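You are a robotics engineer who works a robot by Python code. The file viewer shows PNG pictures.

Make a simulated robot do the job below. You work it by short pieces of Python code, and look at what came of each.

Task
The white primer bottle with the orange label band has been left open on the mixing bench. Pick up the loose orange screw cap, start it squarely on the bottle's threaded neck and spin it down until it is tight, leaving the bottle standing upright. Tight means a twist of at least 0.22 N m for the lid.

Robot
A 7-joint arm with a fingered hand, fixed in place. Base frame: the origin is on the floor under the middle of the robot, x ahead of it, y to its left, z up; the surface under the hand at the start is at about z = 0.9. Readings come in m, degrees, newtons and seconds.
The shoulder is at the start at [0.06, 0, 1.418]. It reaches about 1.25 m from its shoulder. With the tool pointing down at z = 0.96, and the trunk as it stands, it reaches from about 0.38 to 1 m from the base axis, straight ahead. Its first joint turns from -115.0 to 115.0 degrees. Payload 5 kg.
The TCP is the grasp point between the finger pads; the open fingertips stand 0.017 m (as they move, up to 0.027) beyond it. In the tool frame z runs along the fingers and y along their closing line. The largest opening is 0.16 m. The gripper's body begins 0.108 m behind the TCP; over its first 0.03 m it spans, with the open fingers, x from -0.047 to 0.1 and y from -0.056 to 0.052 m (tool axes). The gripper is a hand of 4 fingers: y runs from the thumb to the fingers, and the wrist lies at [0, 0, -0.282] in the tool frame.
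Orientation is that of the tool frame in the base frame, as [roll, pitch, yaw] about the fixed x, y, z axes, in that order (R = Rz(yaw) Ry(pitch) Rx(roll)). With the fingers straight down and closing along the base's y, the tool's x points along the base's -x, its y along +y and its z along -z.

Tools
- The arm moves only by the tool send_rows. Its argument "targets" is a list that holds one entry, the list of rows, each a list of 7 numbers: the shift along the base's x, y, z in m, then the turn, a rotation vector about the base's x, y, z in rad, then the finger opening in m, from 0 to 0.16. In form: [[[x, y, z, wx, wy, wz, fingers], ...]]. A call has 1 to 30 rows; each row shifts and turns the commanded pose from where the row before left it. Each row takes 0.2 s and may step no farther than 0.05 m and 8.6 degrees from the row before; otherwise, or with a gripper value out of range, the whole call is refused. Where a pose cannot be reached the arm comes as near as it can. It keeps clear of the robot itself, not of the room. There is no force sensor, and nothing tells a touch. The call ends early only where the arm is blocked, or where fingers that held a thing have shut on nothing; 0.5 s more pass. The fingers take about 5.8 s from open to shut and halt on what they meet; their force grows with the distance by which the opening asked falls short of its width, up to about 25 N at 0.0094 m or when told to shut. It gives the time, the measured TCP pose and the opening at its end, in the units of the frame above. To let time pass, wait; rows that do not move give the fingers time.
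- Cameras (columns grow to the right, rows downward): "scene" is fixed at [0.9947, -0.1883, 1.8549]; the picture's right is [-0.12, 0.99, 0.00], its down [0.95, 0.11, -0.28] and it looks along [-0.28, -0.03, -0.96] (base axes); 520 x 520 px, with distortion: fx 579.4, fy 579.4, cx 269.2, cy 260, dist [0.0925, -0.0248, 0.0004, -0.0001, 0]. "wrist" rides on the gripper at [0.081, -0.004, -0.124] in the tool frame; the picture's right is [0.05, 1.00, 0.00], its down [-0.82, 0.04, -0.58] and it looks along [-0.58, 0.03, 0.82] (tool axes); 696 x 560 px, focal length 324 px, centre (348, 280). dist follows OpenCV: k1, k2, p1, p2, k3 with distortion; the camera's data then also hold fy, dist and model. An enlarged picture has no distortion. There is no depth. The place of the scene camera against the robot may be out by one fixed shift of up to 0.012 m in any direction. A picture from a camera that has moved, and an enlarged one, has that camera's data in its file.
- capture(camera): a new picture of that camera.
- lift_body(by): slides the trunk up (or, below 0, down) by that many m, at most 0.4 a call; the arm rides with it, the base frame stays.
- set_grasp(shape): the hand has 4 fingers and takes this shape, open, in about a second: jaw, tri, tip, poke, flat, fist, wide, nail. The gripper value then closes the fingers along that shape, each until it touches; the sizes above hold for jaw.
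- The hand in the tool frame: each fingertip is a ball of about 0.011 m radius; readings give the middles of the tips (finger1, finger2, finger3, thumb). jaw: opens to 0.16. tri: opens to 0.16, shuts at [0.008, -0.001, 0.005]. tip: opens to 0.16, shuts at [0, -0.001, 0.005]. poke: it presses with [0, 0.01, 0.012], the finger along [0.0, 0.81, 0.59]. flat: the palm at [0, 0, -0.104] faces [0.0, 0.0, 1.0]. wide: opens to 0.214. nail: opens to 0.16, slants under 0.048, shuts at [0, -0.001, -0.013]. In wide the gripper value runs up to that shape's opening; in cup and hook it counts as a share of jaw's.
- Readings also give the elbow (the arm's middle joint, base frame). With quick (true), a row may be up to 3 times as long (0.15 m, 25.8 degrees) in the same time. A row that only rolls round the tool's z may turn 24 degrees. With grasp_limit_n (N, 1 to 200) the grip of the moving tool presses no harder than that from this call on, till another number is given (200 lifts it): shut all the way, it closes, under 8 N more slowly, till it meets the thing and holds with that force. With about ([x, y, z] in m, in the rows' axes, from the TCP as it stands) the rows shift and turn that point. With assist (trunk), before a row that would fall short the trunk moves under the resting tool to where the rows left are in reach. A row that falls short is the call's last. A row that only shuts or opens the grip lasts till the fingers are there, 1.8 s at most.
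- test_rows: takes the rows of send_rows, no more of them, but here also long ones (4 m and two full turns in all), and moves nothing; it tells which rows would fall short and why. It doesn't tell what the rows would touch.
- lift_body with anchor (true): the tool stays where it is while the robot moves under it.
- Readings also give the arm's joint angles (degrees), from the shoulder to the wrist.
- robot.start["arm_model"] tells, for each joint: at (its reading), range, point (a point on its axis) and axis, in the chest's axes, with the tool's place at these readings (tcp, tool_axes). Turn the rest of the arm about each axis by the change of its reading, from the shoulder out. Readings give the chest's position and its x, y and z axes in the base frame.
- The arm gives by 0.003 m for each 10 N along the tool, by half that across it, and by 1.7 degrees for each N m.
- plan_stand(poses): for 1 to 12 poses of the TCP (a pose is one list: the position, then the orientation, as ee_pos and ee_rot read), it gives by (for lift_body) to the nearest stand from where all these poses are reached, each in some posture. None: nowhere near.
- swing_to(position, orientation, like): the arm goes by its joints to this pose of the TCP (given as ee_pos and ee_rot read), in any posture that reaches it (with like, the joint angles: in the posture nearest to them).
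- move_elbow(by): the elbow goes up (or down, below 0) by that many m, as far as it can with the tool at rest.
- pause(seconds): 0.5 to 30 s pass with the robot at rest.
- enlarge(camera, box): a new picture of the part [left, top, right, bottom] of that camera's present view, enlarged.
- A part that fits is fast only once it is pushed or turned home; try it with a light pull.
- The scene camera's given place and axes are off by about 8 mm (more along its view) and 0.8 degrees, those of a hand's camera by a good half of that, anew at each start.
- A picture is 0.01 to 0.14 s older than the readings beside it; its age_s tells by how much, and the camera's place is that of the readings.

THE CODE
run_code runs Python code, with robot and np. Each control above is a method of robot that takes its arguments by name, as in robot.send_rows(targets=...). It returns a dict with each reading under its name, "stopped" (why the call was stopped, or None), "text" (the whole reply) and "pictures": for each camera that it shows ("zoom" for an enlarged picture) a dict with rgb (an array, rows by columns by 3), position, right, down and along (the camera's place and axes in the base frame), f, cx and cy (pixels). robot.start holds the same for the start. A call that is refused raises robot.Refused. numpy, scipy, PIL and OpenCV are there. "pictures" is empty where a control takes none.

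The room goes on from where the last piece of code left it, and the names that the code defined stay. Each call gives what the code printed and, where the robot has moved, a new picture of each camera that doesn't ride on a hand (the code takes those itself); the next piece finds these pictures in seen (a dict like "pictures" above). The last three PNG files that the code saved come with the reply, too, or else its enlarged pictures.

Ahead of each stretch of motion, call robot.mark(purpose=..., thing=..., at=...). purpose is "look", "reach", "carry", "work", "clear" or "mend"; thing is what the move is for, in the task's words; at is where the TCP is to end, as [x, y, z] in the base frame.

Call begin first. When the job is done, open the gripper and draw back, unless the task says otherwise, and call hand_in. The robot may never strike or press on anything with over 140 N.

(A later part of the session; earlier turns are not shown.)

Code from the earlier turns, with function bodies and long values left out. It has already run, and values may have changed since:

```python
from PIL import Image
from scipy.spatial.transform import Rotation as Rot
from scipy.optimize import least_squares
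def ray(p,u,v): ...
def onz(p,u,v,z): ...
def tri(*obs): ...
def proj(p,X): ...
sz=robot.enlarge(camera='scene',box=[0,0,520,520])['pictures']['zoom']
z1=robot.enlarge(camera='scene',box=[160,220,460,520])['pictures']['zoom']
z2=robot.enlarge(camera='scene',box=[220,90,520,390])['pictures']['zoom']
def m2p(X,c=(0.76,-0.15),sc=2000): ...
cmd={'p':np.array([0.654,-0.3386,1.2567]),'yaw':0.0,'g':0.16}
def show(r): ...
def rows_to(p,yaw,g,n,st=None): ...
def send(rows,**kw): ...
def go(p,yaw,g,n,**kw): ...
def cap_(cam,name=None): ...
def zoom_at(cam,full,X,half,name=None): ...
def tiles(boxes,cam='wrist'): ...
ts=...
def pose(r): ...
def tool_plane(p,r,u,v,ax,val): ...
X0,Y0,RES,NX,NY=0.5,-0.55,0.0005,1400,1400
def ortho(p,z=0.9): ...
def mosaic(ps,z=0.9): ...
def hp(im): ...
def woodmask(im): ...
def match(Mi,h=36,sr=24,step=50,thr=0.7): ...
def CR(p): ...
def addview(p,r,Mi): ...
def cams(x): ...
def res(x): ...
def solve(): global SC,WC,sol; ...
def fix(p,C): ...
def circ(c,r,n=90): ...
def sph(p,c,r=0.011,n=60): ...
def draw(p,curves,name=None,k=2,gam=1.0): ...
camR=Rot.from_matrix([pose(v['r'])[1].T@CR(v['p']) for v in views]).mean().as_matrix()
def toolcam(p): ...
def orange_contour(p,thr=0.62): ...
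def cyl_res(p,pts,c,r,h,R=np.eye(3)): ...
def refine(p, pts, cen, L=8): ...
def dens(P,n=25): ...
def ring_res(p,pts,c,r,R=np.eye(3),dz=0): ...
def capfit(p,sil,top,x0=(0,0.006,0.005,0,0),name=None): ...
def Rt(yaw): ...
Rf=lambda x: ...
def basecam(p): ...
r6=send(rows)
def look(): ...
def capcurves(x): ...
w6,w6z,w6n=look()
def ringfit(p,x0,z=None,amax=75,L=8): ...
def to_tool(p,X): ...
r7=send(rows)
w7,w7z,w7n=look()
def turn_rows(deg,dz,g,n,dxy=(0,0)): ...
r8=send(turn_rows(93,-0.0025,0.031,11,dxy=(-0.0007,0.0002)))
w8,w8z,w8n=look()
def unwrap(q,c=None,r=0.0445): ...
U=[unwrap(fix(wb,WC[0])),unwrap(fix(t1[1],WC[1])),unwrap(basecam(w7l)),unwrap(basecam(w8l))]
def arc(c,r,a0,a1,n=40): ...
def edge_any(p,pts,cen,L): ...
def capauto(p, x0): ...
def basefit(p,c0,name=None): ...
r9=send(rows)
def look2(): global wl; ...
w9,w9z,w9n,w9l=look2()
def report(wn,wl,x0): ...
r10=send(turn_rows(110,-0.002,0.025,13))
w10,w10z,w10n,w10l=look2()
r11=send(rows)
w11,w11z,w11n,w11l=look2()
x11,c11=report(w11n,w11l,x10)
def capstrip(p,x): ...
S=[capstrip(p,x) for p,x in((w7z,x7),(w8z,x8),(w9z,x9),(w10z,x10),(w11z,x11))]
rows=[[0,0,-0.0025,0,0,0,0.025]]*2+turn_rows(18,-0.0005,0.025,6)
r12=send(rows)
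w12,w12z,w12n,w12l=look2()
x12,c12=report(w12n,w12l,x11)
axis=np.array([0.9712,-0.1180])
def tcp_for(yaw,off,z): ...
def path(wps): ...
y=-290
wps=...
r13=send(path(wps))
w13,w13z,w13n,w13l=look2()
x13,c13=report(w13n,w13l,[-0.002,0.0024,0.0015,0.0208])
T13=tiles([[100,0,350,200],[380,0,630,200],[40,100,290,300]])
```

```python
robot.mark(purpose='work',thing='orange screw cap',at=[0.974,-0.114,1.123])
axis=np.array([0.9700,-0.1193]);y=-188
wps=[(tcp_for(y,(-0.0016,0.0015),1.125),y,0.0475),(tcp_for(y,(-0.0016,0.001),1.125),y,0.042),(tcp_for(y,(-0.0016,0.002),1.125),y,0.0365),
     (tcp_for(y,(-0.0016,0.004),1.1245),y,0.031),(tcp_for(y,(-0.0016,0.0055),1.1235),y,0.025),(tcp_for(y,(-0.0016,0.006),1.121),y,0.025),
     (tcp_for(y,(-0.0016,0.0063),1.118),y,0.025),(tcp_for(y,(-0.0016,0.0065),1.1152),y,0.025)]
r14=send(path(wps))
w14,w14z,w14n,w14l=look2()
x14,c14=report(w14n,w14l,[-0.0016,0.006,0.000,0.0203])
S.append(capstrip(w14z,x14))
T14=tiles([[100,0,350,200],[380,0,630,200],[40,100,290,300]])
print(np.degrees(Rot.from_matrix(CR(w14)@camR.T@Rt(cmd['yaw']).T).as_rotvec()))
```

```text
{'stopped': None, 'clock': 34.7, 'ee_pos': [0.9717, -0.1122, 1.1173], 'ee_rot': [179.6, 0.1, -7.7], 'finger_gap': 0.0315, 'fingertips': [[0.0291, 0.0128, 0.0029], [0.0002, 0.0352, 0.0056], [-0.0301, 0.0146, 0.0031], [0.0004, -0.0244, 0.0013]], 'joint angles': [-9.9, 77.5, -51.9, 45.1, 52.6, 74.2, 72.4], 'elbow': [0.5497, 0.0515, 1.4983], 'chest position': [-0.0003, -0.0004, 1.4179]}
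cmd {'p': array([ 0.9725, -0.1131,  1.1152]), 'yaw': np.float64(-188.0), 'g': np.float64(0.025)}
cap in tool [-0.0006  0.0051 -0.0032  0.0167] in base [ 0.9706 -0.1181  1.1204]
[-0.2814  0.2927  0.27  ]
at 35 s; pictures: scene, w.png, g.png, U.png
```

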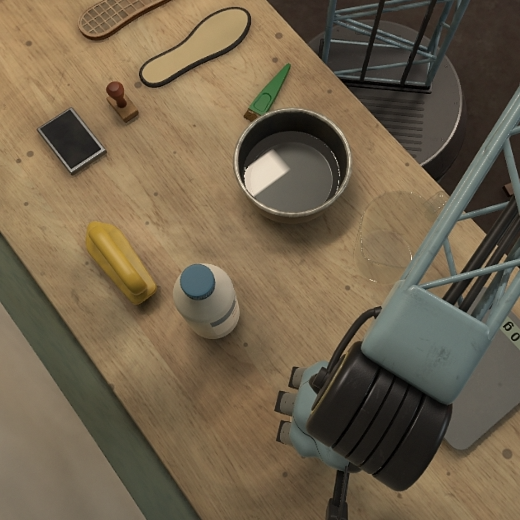

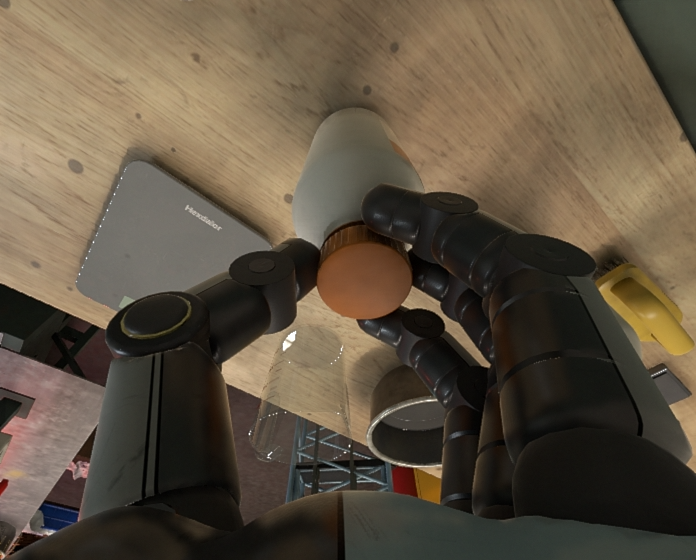

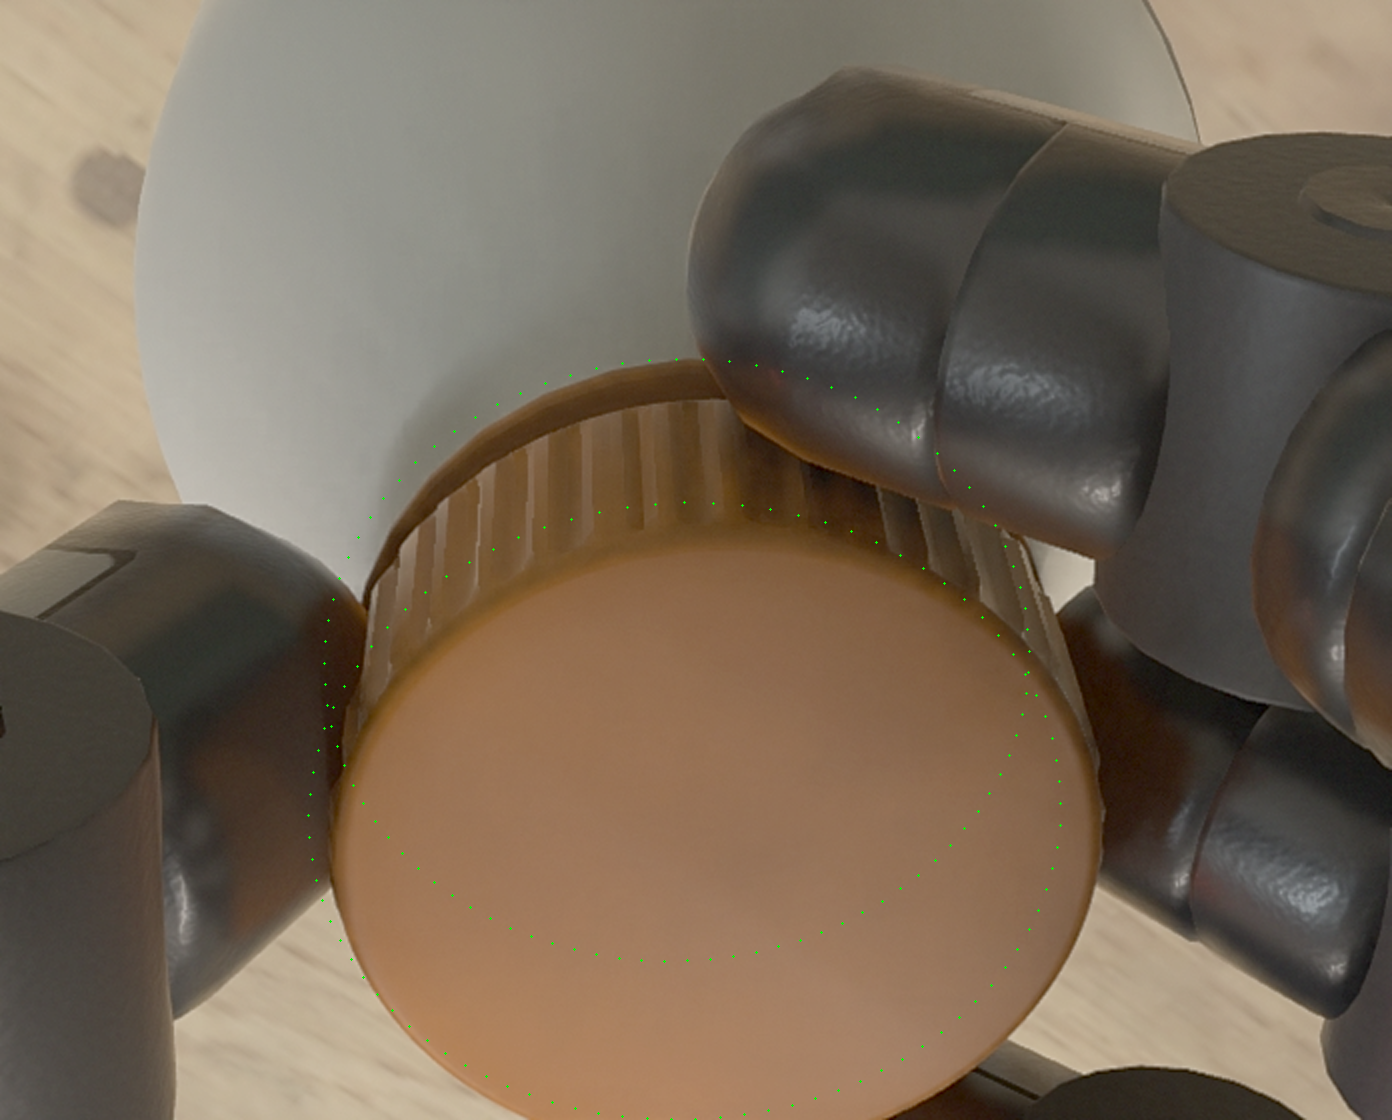

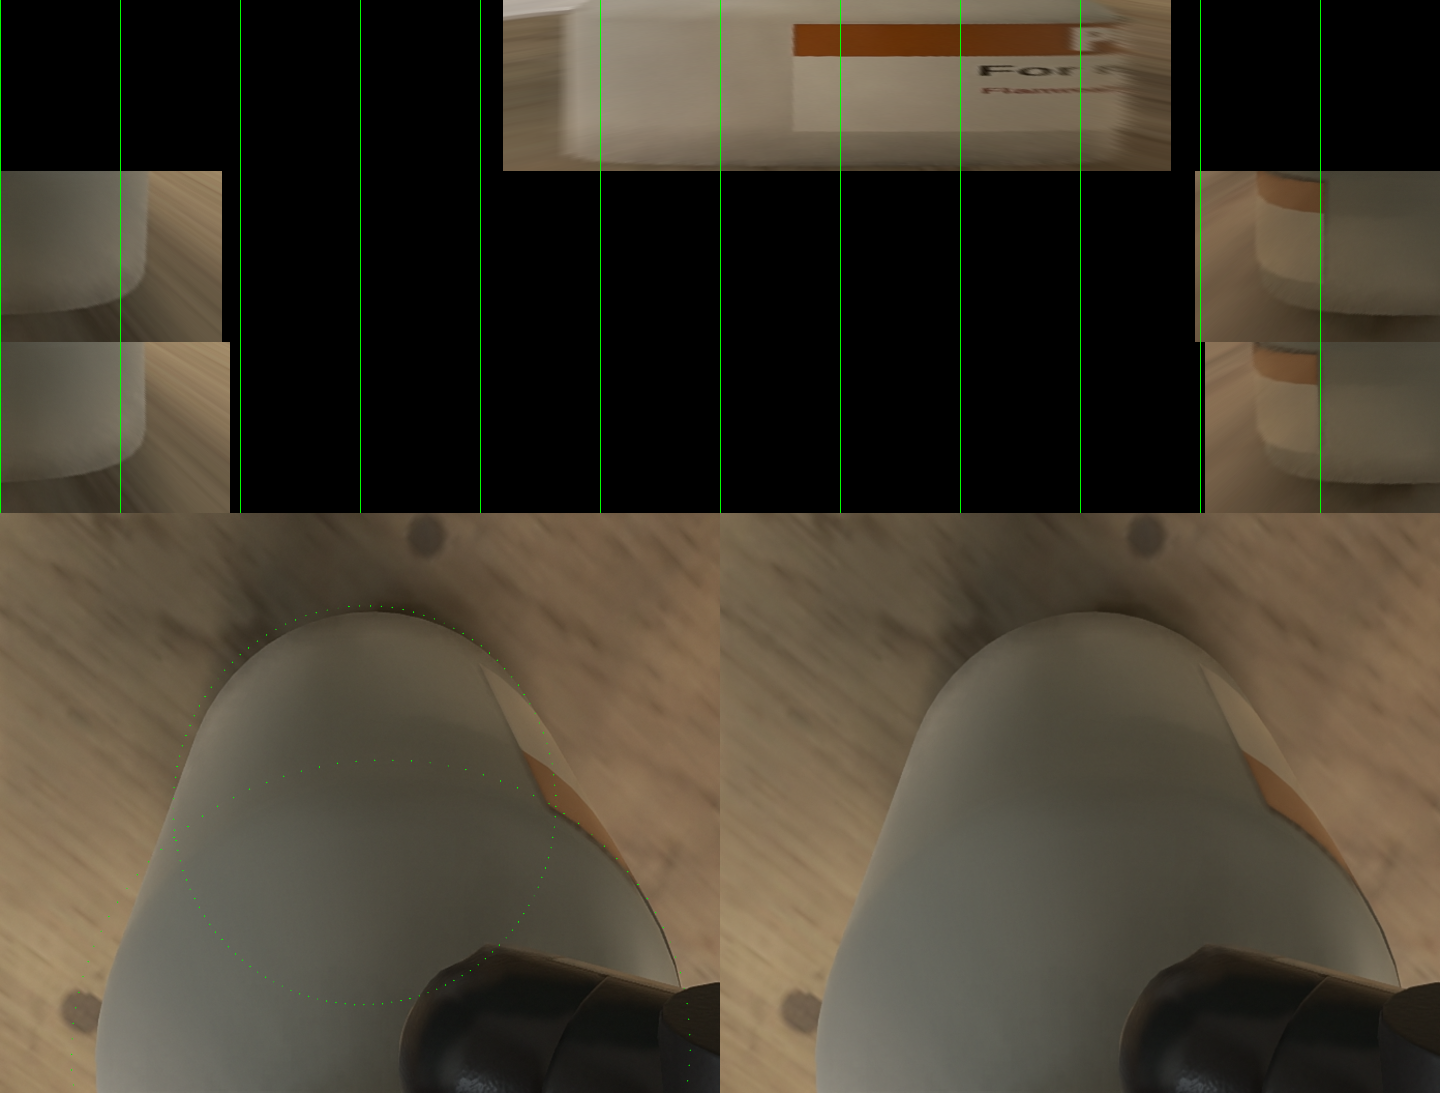

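```python
BOXN=[275,190,449,330]
r15=send([[-0.0002,-0.0002,-0.002,0,0,0,0.025]]*2)
w15,w15z,w15n,w15l=look2()
x15,c15=report(w15n,w15l,[-0.002,0.007,-0.0055,0.02])
print(np.degrees(Rot.from_matrix(CR(w15)@camR.T@Rt(cmd['yaw']).T).as_rotvec()))
for p in (w13,w14,w15): print(p['position'])
```

```text
{'stopped': None, 'clock': 35.3, 'ee_pos': [0.9713, -0.1123, 1.1168], 'ee_rot': [179.7, 0.0, -7.7], 'finger_gap': 0.0312, 'fingertips': [[0.0306, 0.0163, 0.0047], [0.0002, 0.0352, 0.0056], [-0.0297, 0.0159, 0.0036], [0.0, -0.0244, 0.0027]], 'joint angles': [-10.0, 77.4, -51.8, 45.3, 52.7, 73.9, 72.3], 'elbow': [0.552, 0.0544, 1.4991], 'chest position': [-0.0006, -0.0003, 1.4167]}
cmd {'p': array([ 0.9721, -0.1135,  1.1112]), 'yaw': np.float64(-188.0), 'g': np.float64(0.025)}
cap in tool [-0.0017  0.0064 -0.0054  0.0212] in base [ 0.9694 -0.1199  1.1209]
[-0.2992 -0.0233  0.2494]
[ 1.0532 -0.1237  1.2464]
[ 1.0536 -0.1193  1.2404]
[ 1.0529 -0.1199  1.2391]
at 35 s; pictures: scene, w.png, g.png, U.png
```

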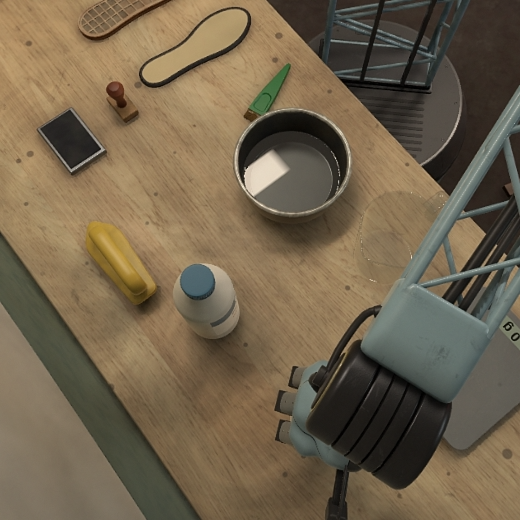

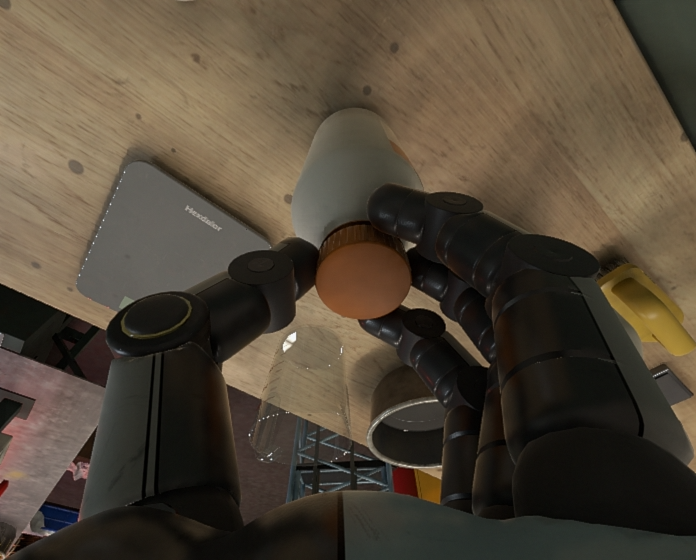

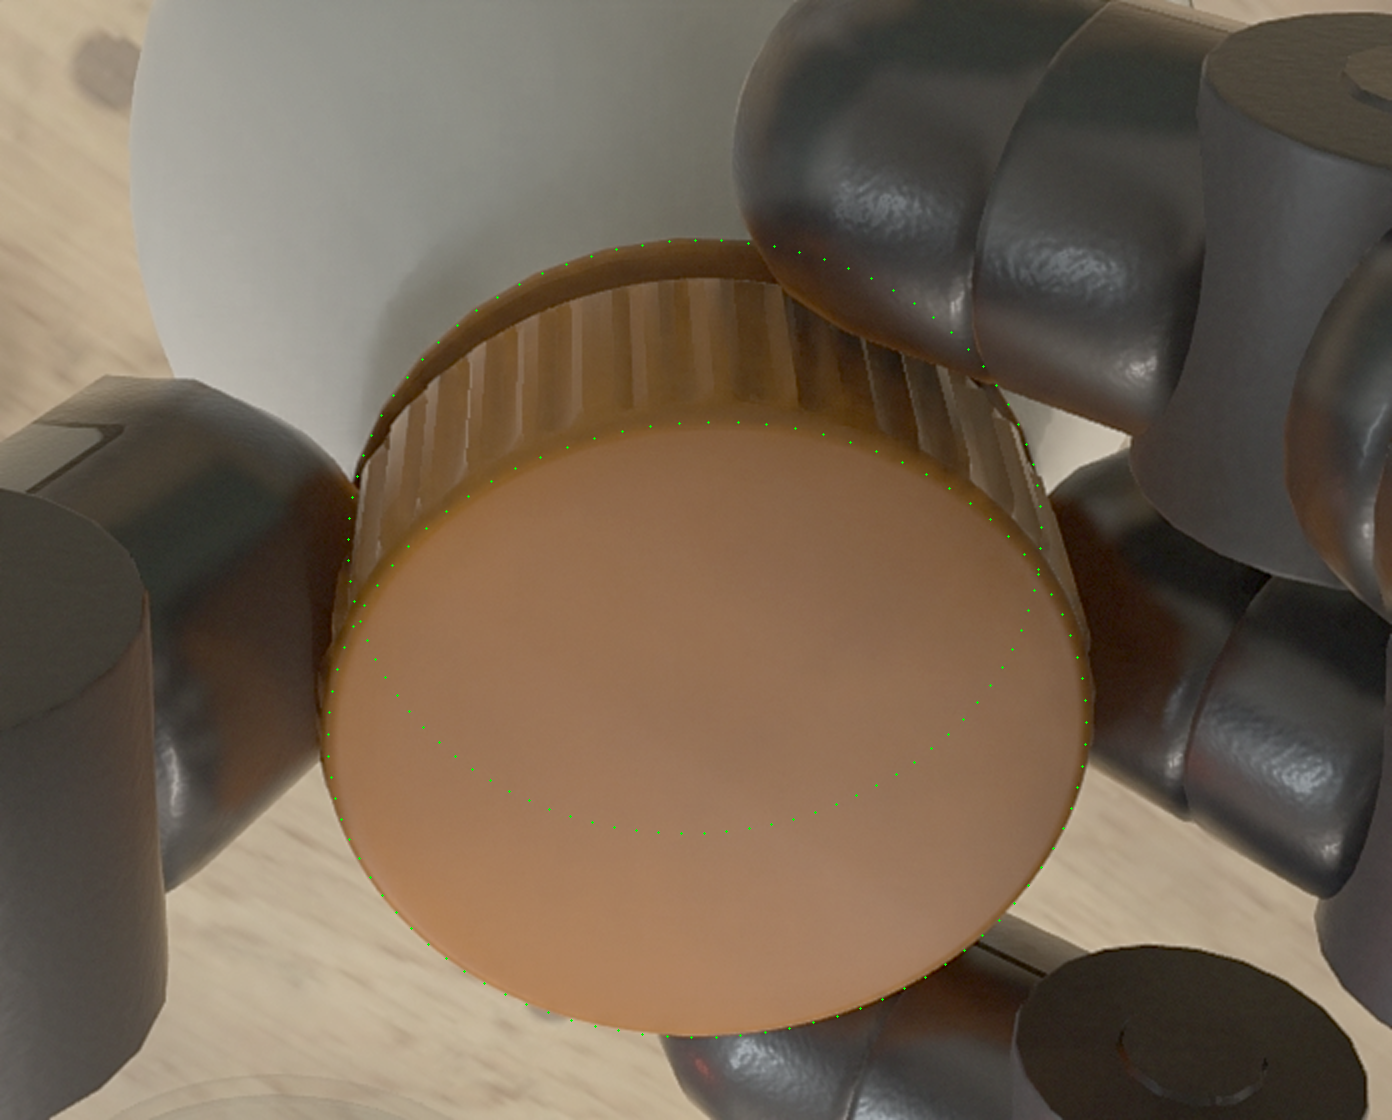

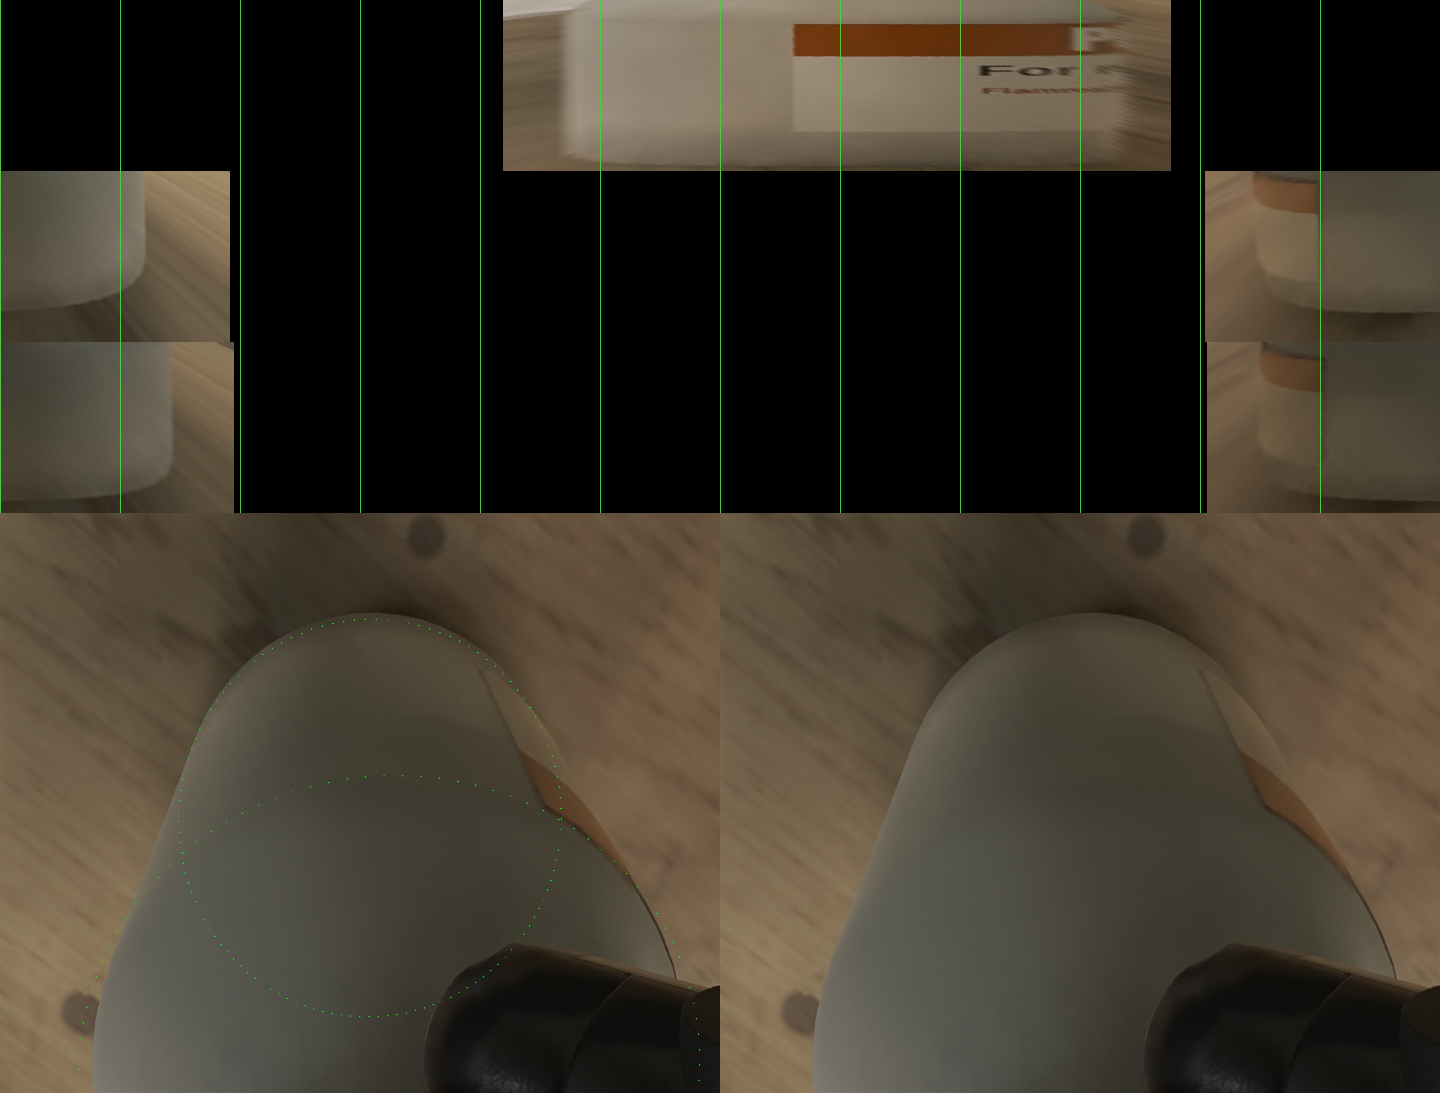

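```python
coff=np.array([-0.0017,0.0066,0])
r16=send([[0,0,-0.002,0,0,0,0.025]]+turn_rows(50,-0.0005,0.025,10))
w16,w16z,w16n,w16l=look2()
x16,c16=report(w16n,w16l,x15)
print(np.degrees(Rot.from_matrix(CR(w16)@camR.T@Rt(cmd['yaw']).T).as_rotvec()))
Image.fromarray(np.vstack([capstrip(w15z,x15),capstrip(w16z,x16)])).save('S.png')
```

```text
{'stopped': None, 'clock': 38.0, 'ee_pos': [0.9759, -0.1156, 1.1139], 'ee_rot': [-180.0, -0.2, -57.5], 'finger_gap': 0.0309, 'fingertips': [[0.0306, 0.0163, 0.0047], [0.0, 0.0375, 0.0064], [-0.0297, 0.0159, 0.0036], [0.0002, -0.023, 0.0024]], 'joint angles': [-10.2, 79.5, -56.4, 43.8, 57.6, 75.6, 121.2], 'elbow': [0.5525, 0.0517, 1.4853], 'chest position': [-0.0005, -0.0006, 1.4171]}
cmd {'p': array([ 0.976 , -0.1177,  1.1087]), 'yaw': np.float64(-238.0), 'g': np.float64(0.025)}
cap in tool [-0.0021  0.0087 -0.0074  0.022 ] in base [ 0.9676 -0.1191  1.1215]
[-0.0906 -0.1932  0.5993]
at 38 s; pictures: scene, g.png, U.png, S.png
```

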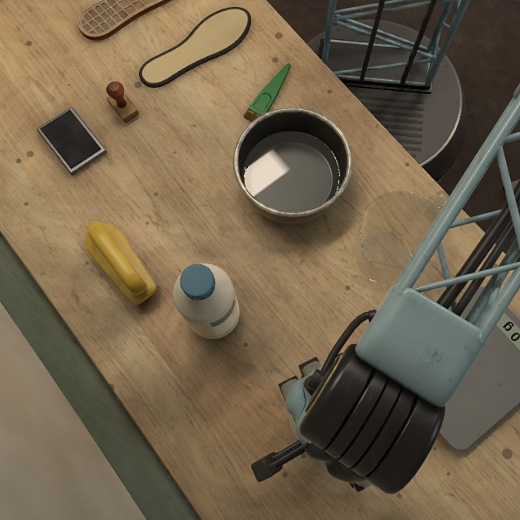

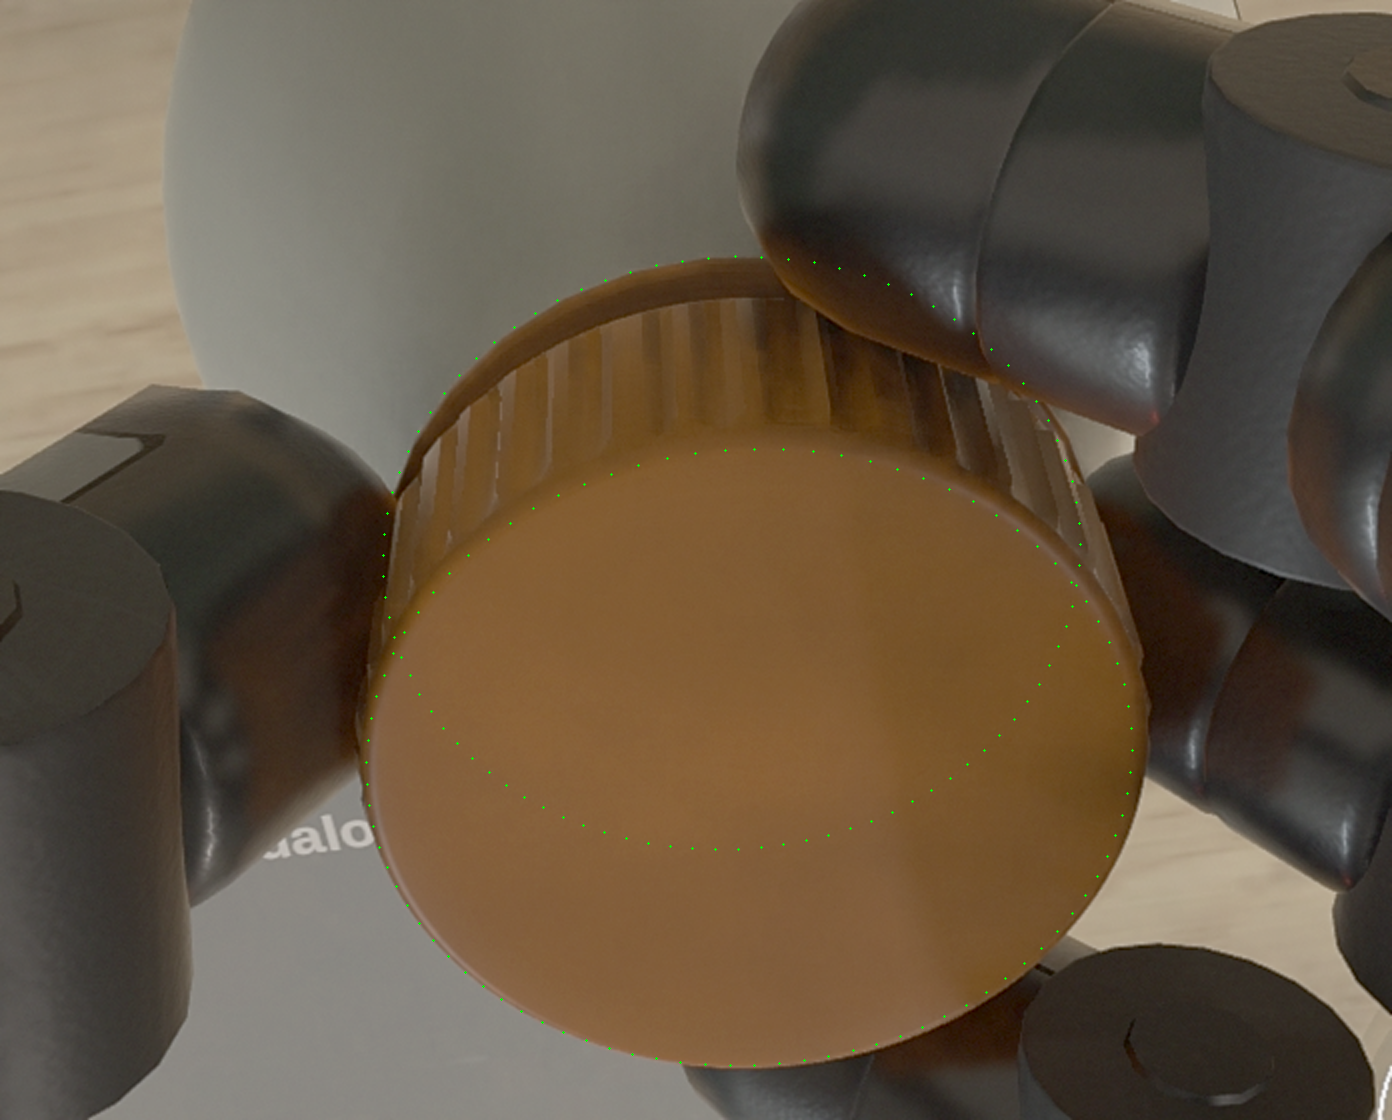

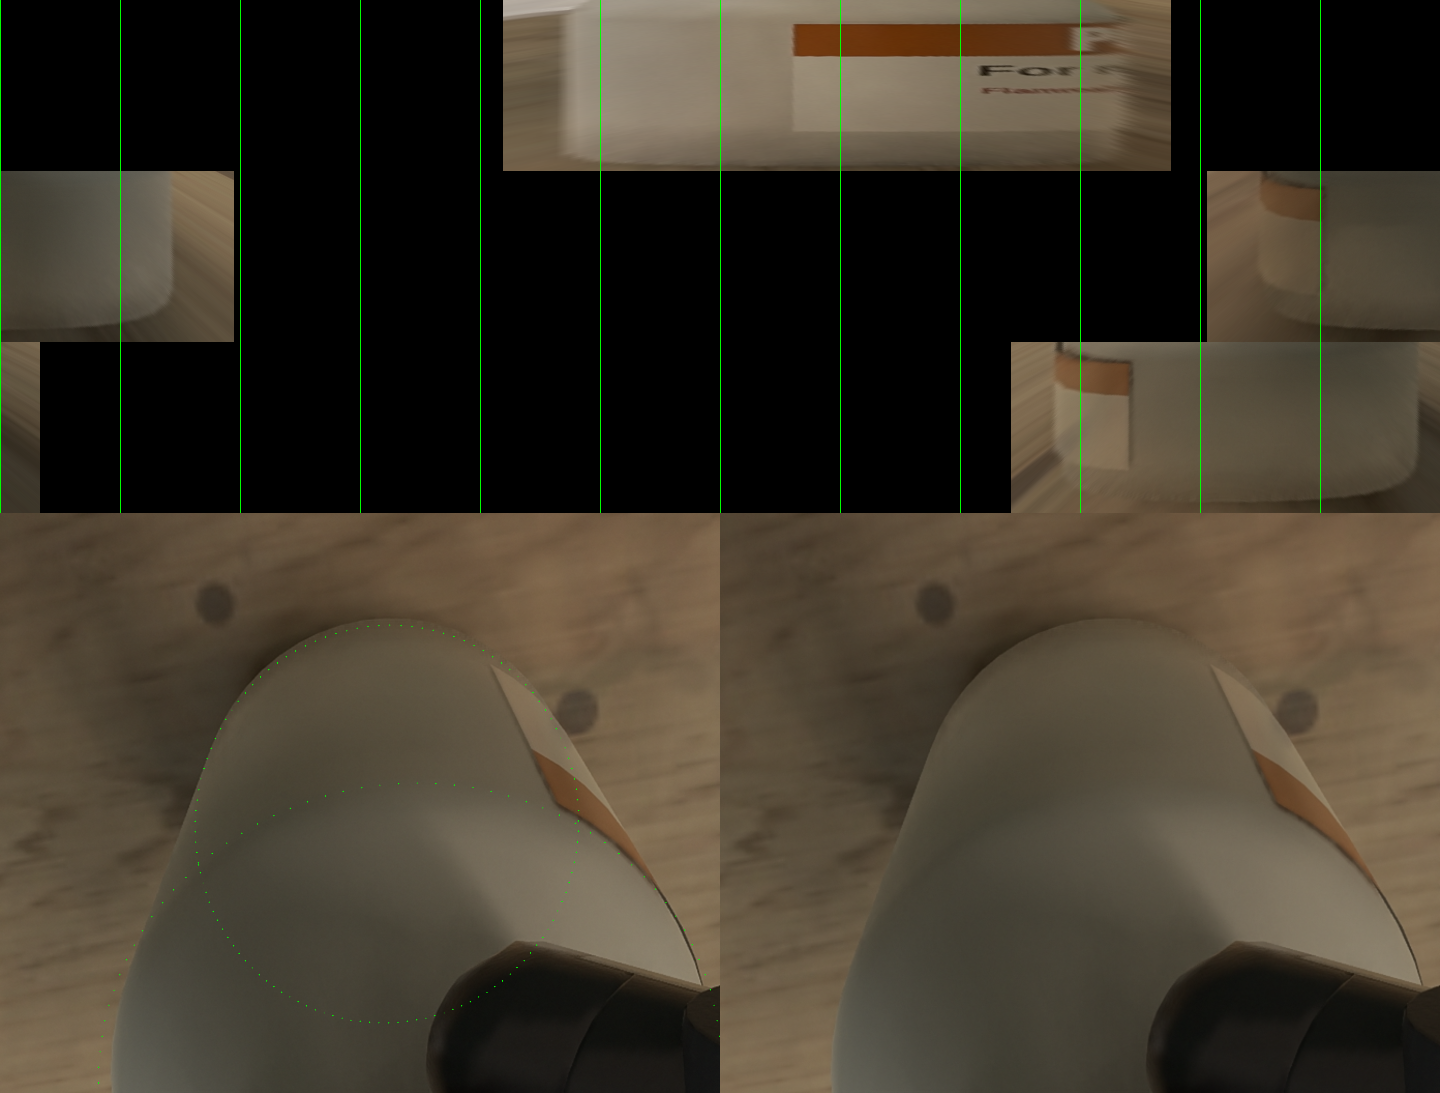

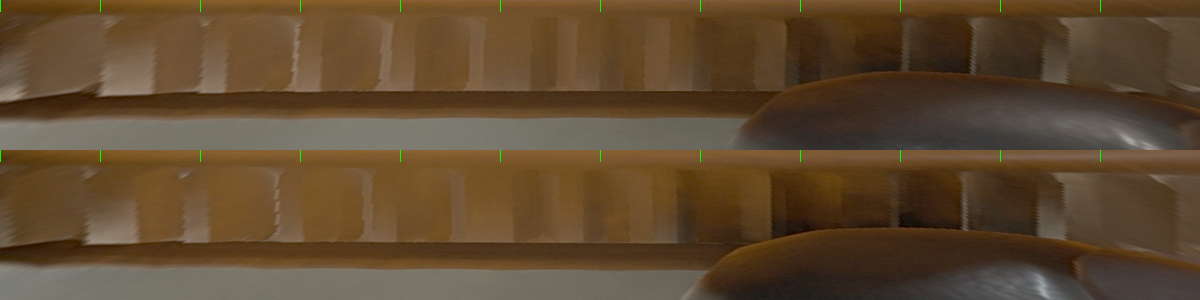

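```python
TB=[[100,0,350,200],[380,0,630,200],[40,100,290,300],[446,60,696,260]]
T16=tiles(TB)
ZT=0.9+sol.x[12]
MR=mosaic([fix(p,SC) for p in [sz,z1,z2]+ts],ZT);ref=hp(MR);refm=woodmask(MR)
def vo(w,T=()):
    C=(basecam(w)['position'],CR(basecam(w)))
    for it in range(2):
        mt=match(mosaic([fix(p,C) for p in [w,*T]],ZT),step=30,thr=0.6,sr=16)
        A=np.array([(X0+RES*x,Y0+RES*y,ZT) for x,y in mt]);B=np.array([(*v,ZT) for v in mt.values()]);d=(B-C[0])@C[1]
        def rs(x):
            R=Rot.from_rotvec(x[3:]).as_matrix()@C[1];o=C[0]+x[:3];b=d@R.T;b=o+b*((ZT-o[2])/b[:,2])[:,None];return ((b-A)[:,:2]/0.0003).ravel()
        f=least_squares(rs,np.zeros(6),x_scale=0.001,loss='cauchy');C=(C[0]+f.x[:3],Rot.from_rotvec(f.x[3:]).as_matrix()@C[1])
    qt=toolcam(w);R=C[1]@CR(qt).T;t=C[0]-R@qt['position'];return t,R,len(mt),C
VO={}
for nm,w,T,y in(('6',w6,(),66),('7',w7,(),66),('8',w8,(),-27),('9',w9,(),-27),('10',w10,(),-137),('11',w11,(),-272),('12',w12,(),-290),('13',w13,T13,-188),('14',w14,T14,-188),('15',w15,(),-188),('16',w16,T16,-238)):
    VO[nm]=vo(w,T);t,R,n,C=VO[nm];print(nm,n,t,np.degrees(Rot.from_matrix(R@Rt(y).T).as_rotvec()))
am=robot.start['arm_model']
def fk(qd):
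    R=np.eye(3);t=np.zeros(3)
    for a0,qq,pt,ax in zip(am['at'],qd,am['point'],am['axis']):
        Rj=Rot.from_rotvec(np.radians(qq-a0)*np.array(ax)/np.linalg.norm(ax)).as_matrix();tj=np.array(pt)-Rj@np.array(pt);t=t+R@tj;R=R@Rj
    return t+R@np.array(am['tcp']),R@np.array(am['tool_axes']).T
for rr,y in((r6,66),(r7,66),(r8,-27),(r9,-27),(r10,-137),(r11,-272),(r12,-290),(r13,-188),(r14,-188),(r15,-188),(r16,-238)):
    t,R=fk(rr['joint angles']);print(y,t+rr['chest position'],rr['ee_pos'],np.degrees(Rot.from_matrix(R@Rt(y).T).as_rotvec()))
```

```text
6 219 [ 0.9732 -0.1229  1.1438] [-0.1233 -0.0979  0.2288]
7 208 [ 0.9743 -0.1218  1.1318] [-0.1772 -0.106   0.227 ]
8 225 [ 0.9676 -0.1197  1.1299] [ 0.2405 -0.0771 -0.2242]
9 230 [ 0.967  -0.121   1.1287] [ 0.3276 -0.2174 -0.187 ]
10 225 [ 0.9699 -0.1105  1.127 ] [-0.2972 -0.1021 -0.0584]
11 187 [ 0.9777 -0.1203  1.1258] [-0.1483 -0.2378  0.3917]
12 205 [ 0.9757 -0.1226  1.1242] [ 0.0565  0.0756 -0.0417]
13 293 [ 0.971  -0.1157  1.1238] [ 0.0339  0.2449 -0.0015]
14 291 [ 0.9713 -0.1116  1.1173] [-0.299   0.2094  0.3214]
15 299 [ 0.9709 -0.1118  1.117 ] [-0.2545  0.0648  0.2451]
16 160 [ 0.9756 -0.1148  1.1138] [-0.0696 -0.2145  0.6049]
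66 [ 0.9728 -0.1236  1.1443] [0.9731, -0.1235, 1.1444] [-0.2488 -0.0323  0.1847]
66 [ 0.9734 -0.1215  1.1323] [0.9748, -0.1224, 1.1326] [-0.2916  0.0187  0.1922]
-27 [ 0.9674 -0.1204  1.1306] [0.9683, -0.1202, 1.1302] [ 0.2708 -0.0994 -0.3053]
-27 [ 0.967  -0.1223  1.1291] [0.9688, -0.1214, 1.1292] [ 0.376  -0.1226 -0.3366]
-137 [ 0.9698 -0.1119  1.1264] [0.971, -0.1122, 1.1273] [-0.3202 -0.0465 -0.152 ]
-272 [ 0.9777 -0.1202  1.1252] [0.9783, -0.1209, 1.1253] [-0.2214 -0.0867  0.2457]
-290 [ 0.9747 -0.1217  1.1227] [0.9767, -0.1214, 1.1234] [ 0.0068  0.222  -0.0964]
-188 [ 0.9719 -0.1167  1.1245] [0.9714, -0.1167, 1.1242] [-0.0706  0.1372  0.1539]
-188 [ 0.9713 -0.1134  1.1171] [0.9717, -0.1122, 1.1173] [-0.3275  0.2546  0.2028]
-188 [ 0.9719 -0.112   1.116 ] [0.9713, -0.1123, 1.1168] [-0.2441 -0.0116  0.2446]
-238 [ 0.9759 -0.1165  1.1125] [0.9759, -0.1156, 1.1139] [-0.1392 -0.1798  0.5343]
at 38 s; pictures: 148_zoom.png, 149_zoom.png, 150_zoom.png
```

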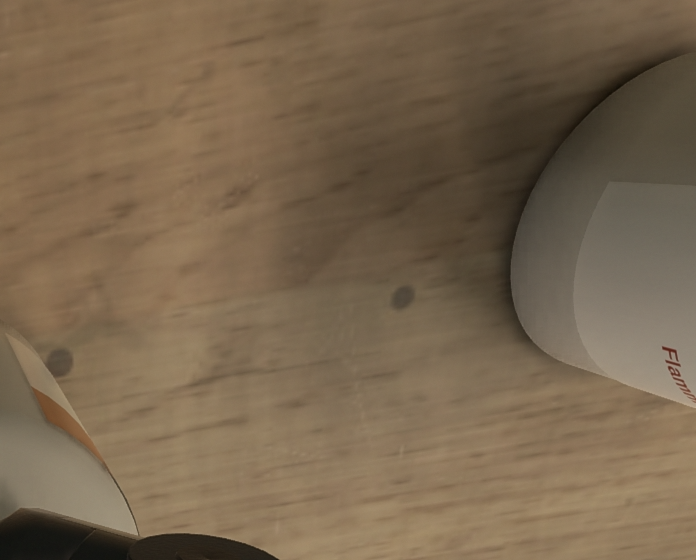

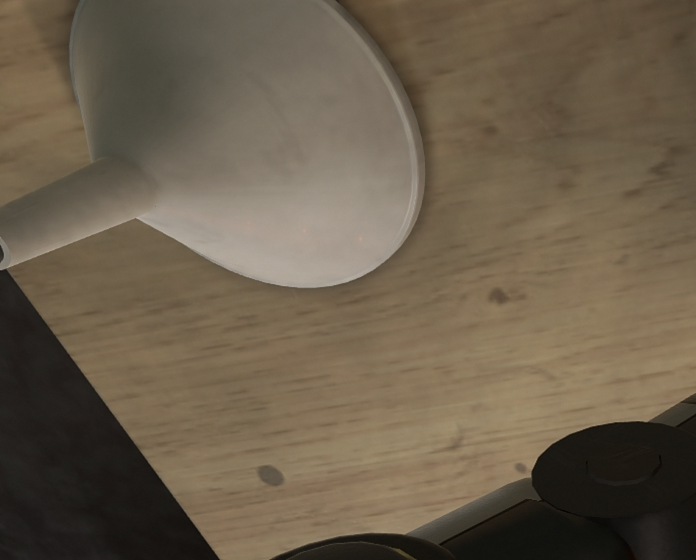

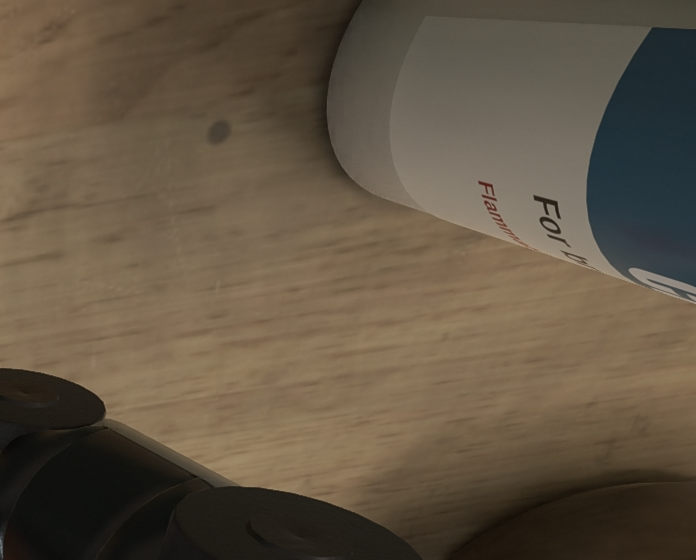

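```python
robot.mark(purpose='work',thing='orange screw cap',at=[0.973,-0.118,1.13])
axis=np.array([0.9683,-0.1200]);y=-238
wps=[(tcp_for(y,(-0.002,0.0083),1.112),y,0.025),(tcp_for(y,(-0.002,0.0062),1.1145),y,0.030),(tcp_for(y,(-0.002,0.003),1.115),y,0.0355),
     (tcp_for(y,(-0.002,0.001),1.115),y,0.041),(tcp_for(y,(-0.0015,0.0007),1.115),y,0.0465),(tcp_for(y,(-0.001,0.0007),1.1165),y,0.052)]
for i,(z,g) in enumerate(((1.122,0.052),(1.128,0.052),(1.1328,0.0475))):
    y+=8.5;wps.append((tcp_for(y,(-0.001,0.0007),z),y,g))
for oy,z,g in((0.0007,1.1328,0.042),(0.001,1.1328,0.0365),(0.0025,1.1328,0.031),(0.0045,1.1323,0.026),(0.0055,1.1318,0.021),(0.006,1.1313,0.021),(0.006,1.1305,0.021),(0.006,1.129,0.021),(0.0062,1.127,0.021),(0.0064,1.125,0.021)):
    wps.append((tcp_for(y,(-0.001,oy),z),y,g))
r17=send(path(wps))
BOXN=[275,175,449,315]
w17,w17z,w17n,w17l=look2()
x17,c17=report(w17n,w17l,[-0.001,0.006,0.008,0.0205])
def vor(w,T=()):
    t,R,n,C=vo(w,T);print('VO',n,t,np.degrees(Rot.from_matrix(R@Rt(cmd['yaw']).T).as_rotvec()))
vor(w17)
```

```text
{'stopped': None, 'clock': 43.3, 'ee_pos': [0.9724, -0.1143, 1.1289], 'ee_rot': [179.7, -0.3, -32.6], 'finger_gap': 0.0309, 'fingertips': [[0.03, 0.013, 0.0044], [-0.0004, 0.0356, 0.0071], [-0.0305, 0.016, 0.0017], [0.0001, -0.0241, 0.0026]], 'joint angles': [-10.5, 77.7, -55.0, 45.2, 55.3, 75.5, 96.4], 'elbow': [0.5501, 0.0537, 1.5016], 'chest position': [-0.0009, -0.0001, 1.4181]}
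cmd {'p': array([ 0.9726, -0.1151,  1.125 ]), 'yaw': np.float64(-212.5), 'g': np.float64(0.021)}
cap in tool [-0.001   0.0072  0.0068  0.0208] in base [ 0.9676 -0.1209  1.1212]
VO 223 [ 0.9718 -0.1136  1.1289] [-0.3496  0.0145 -0.0479]
at 43 s; pictures: scene, w.png, g.png, U.png
```

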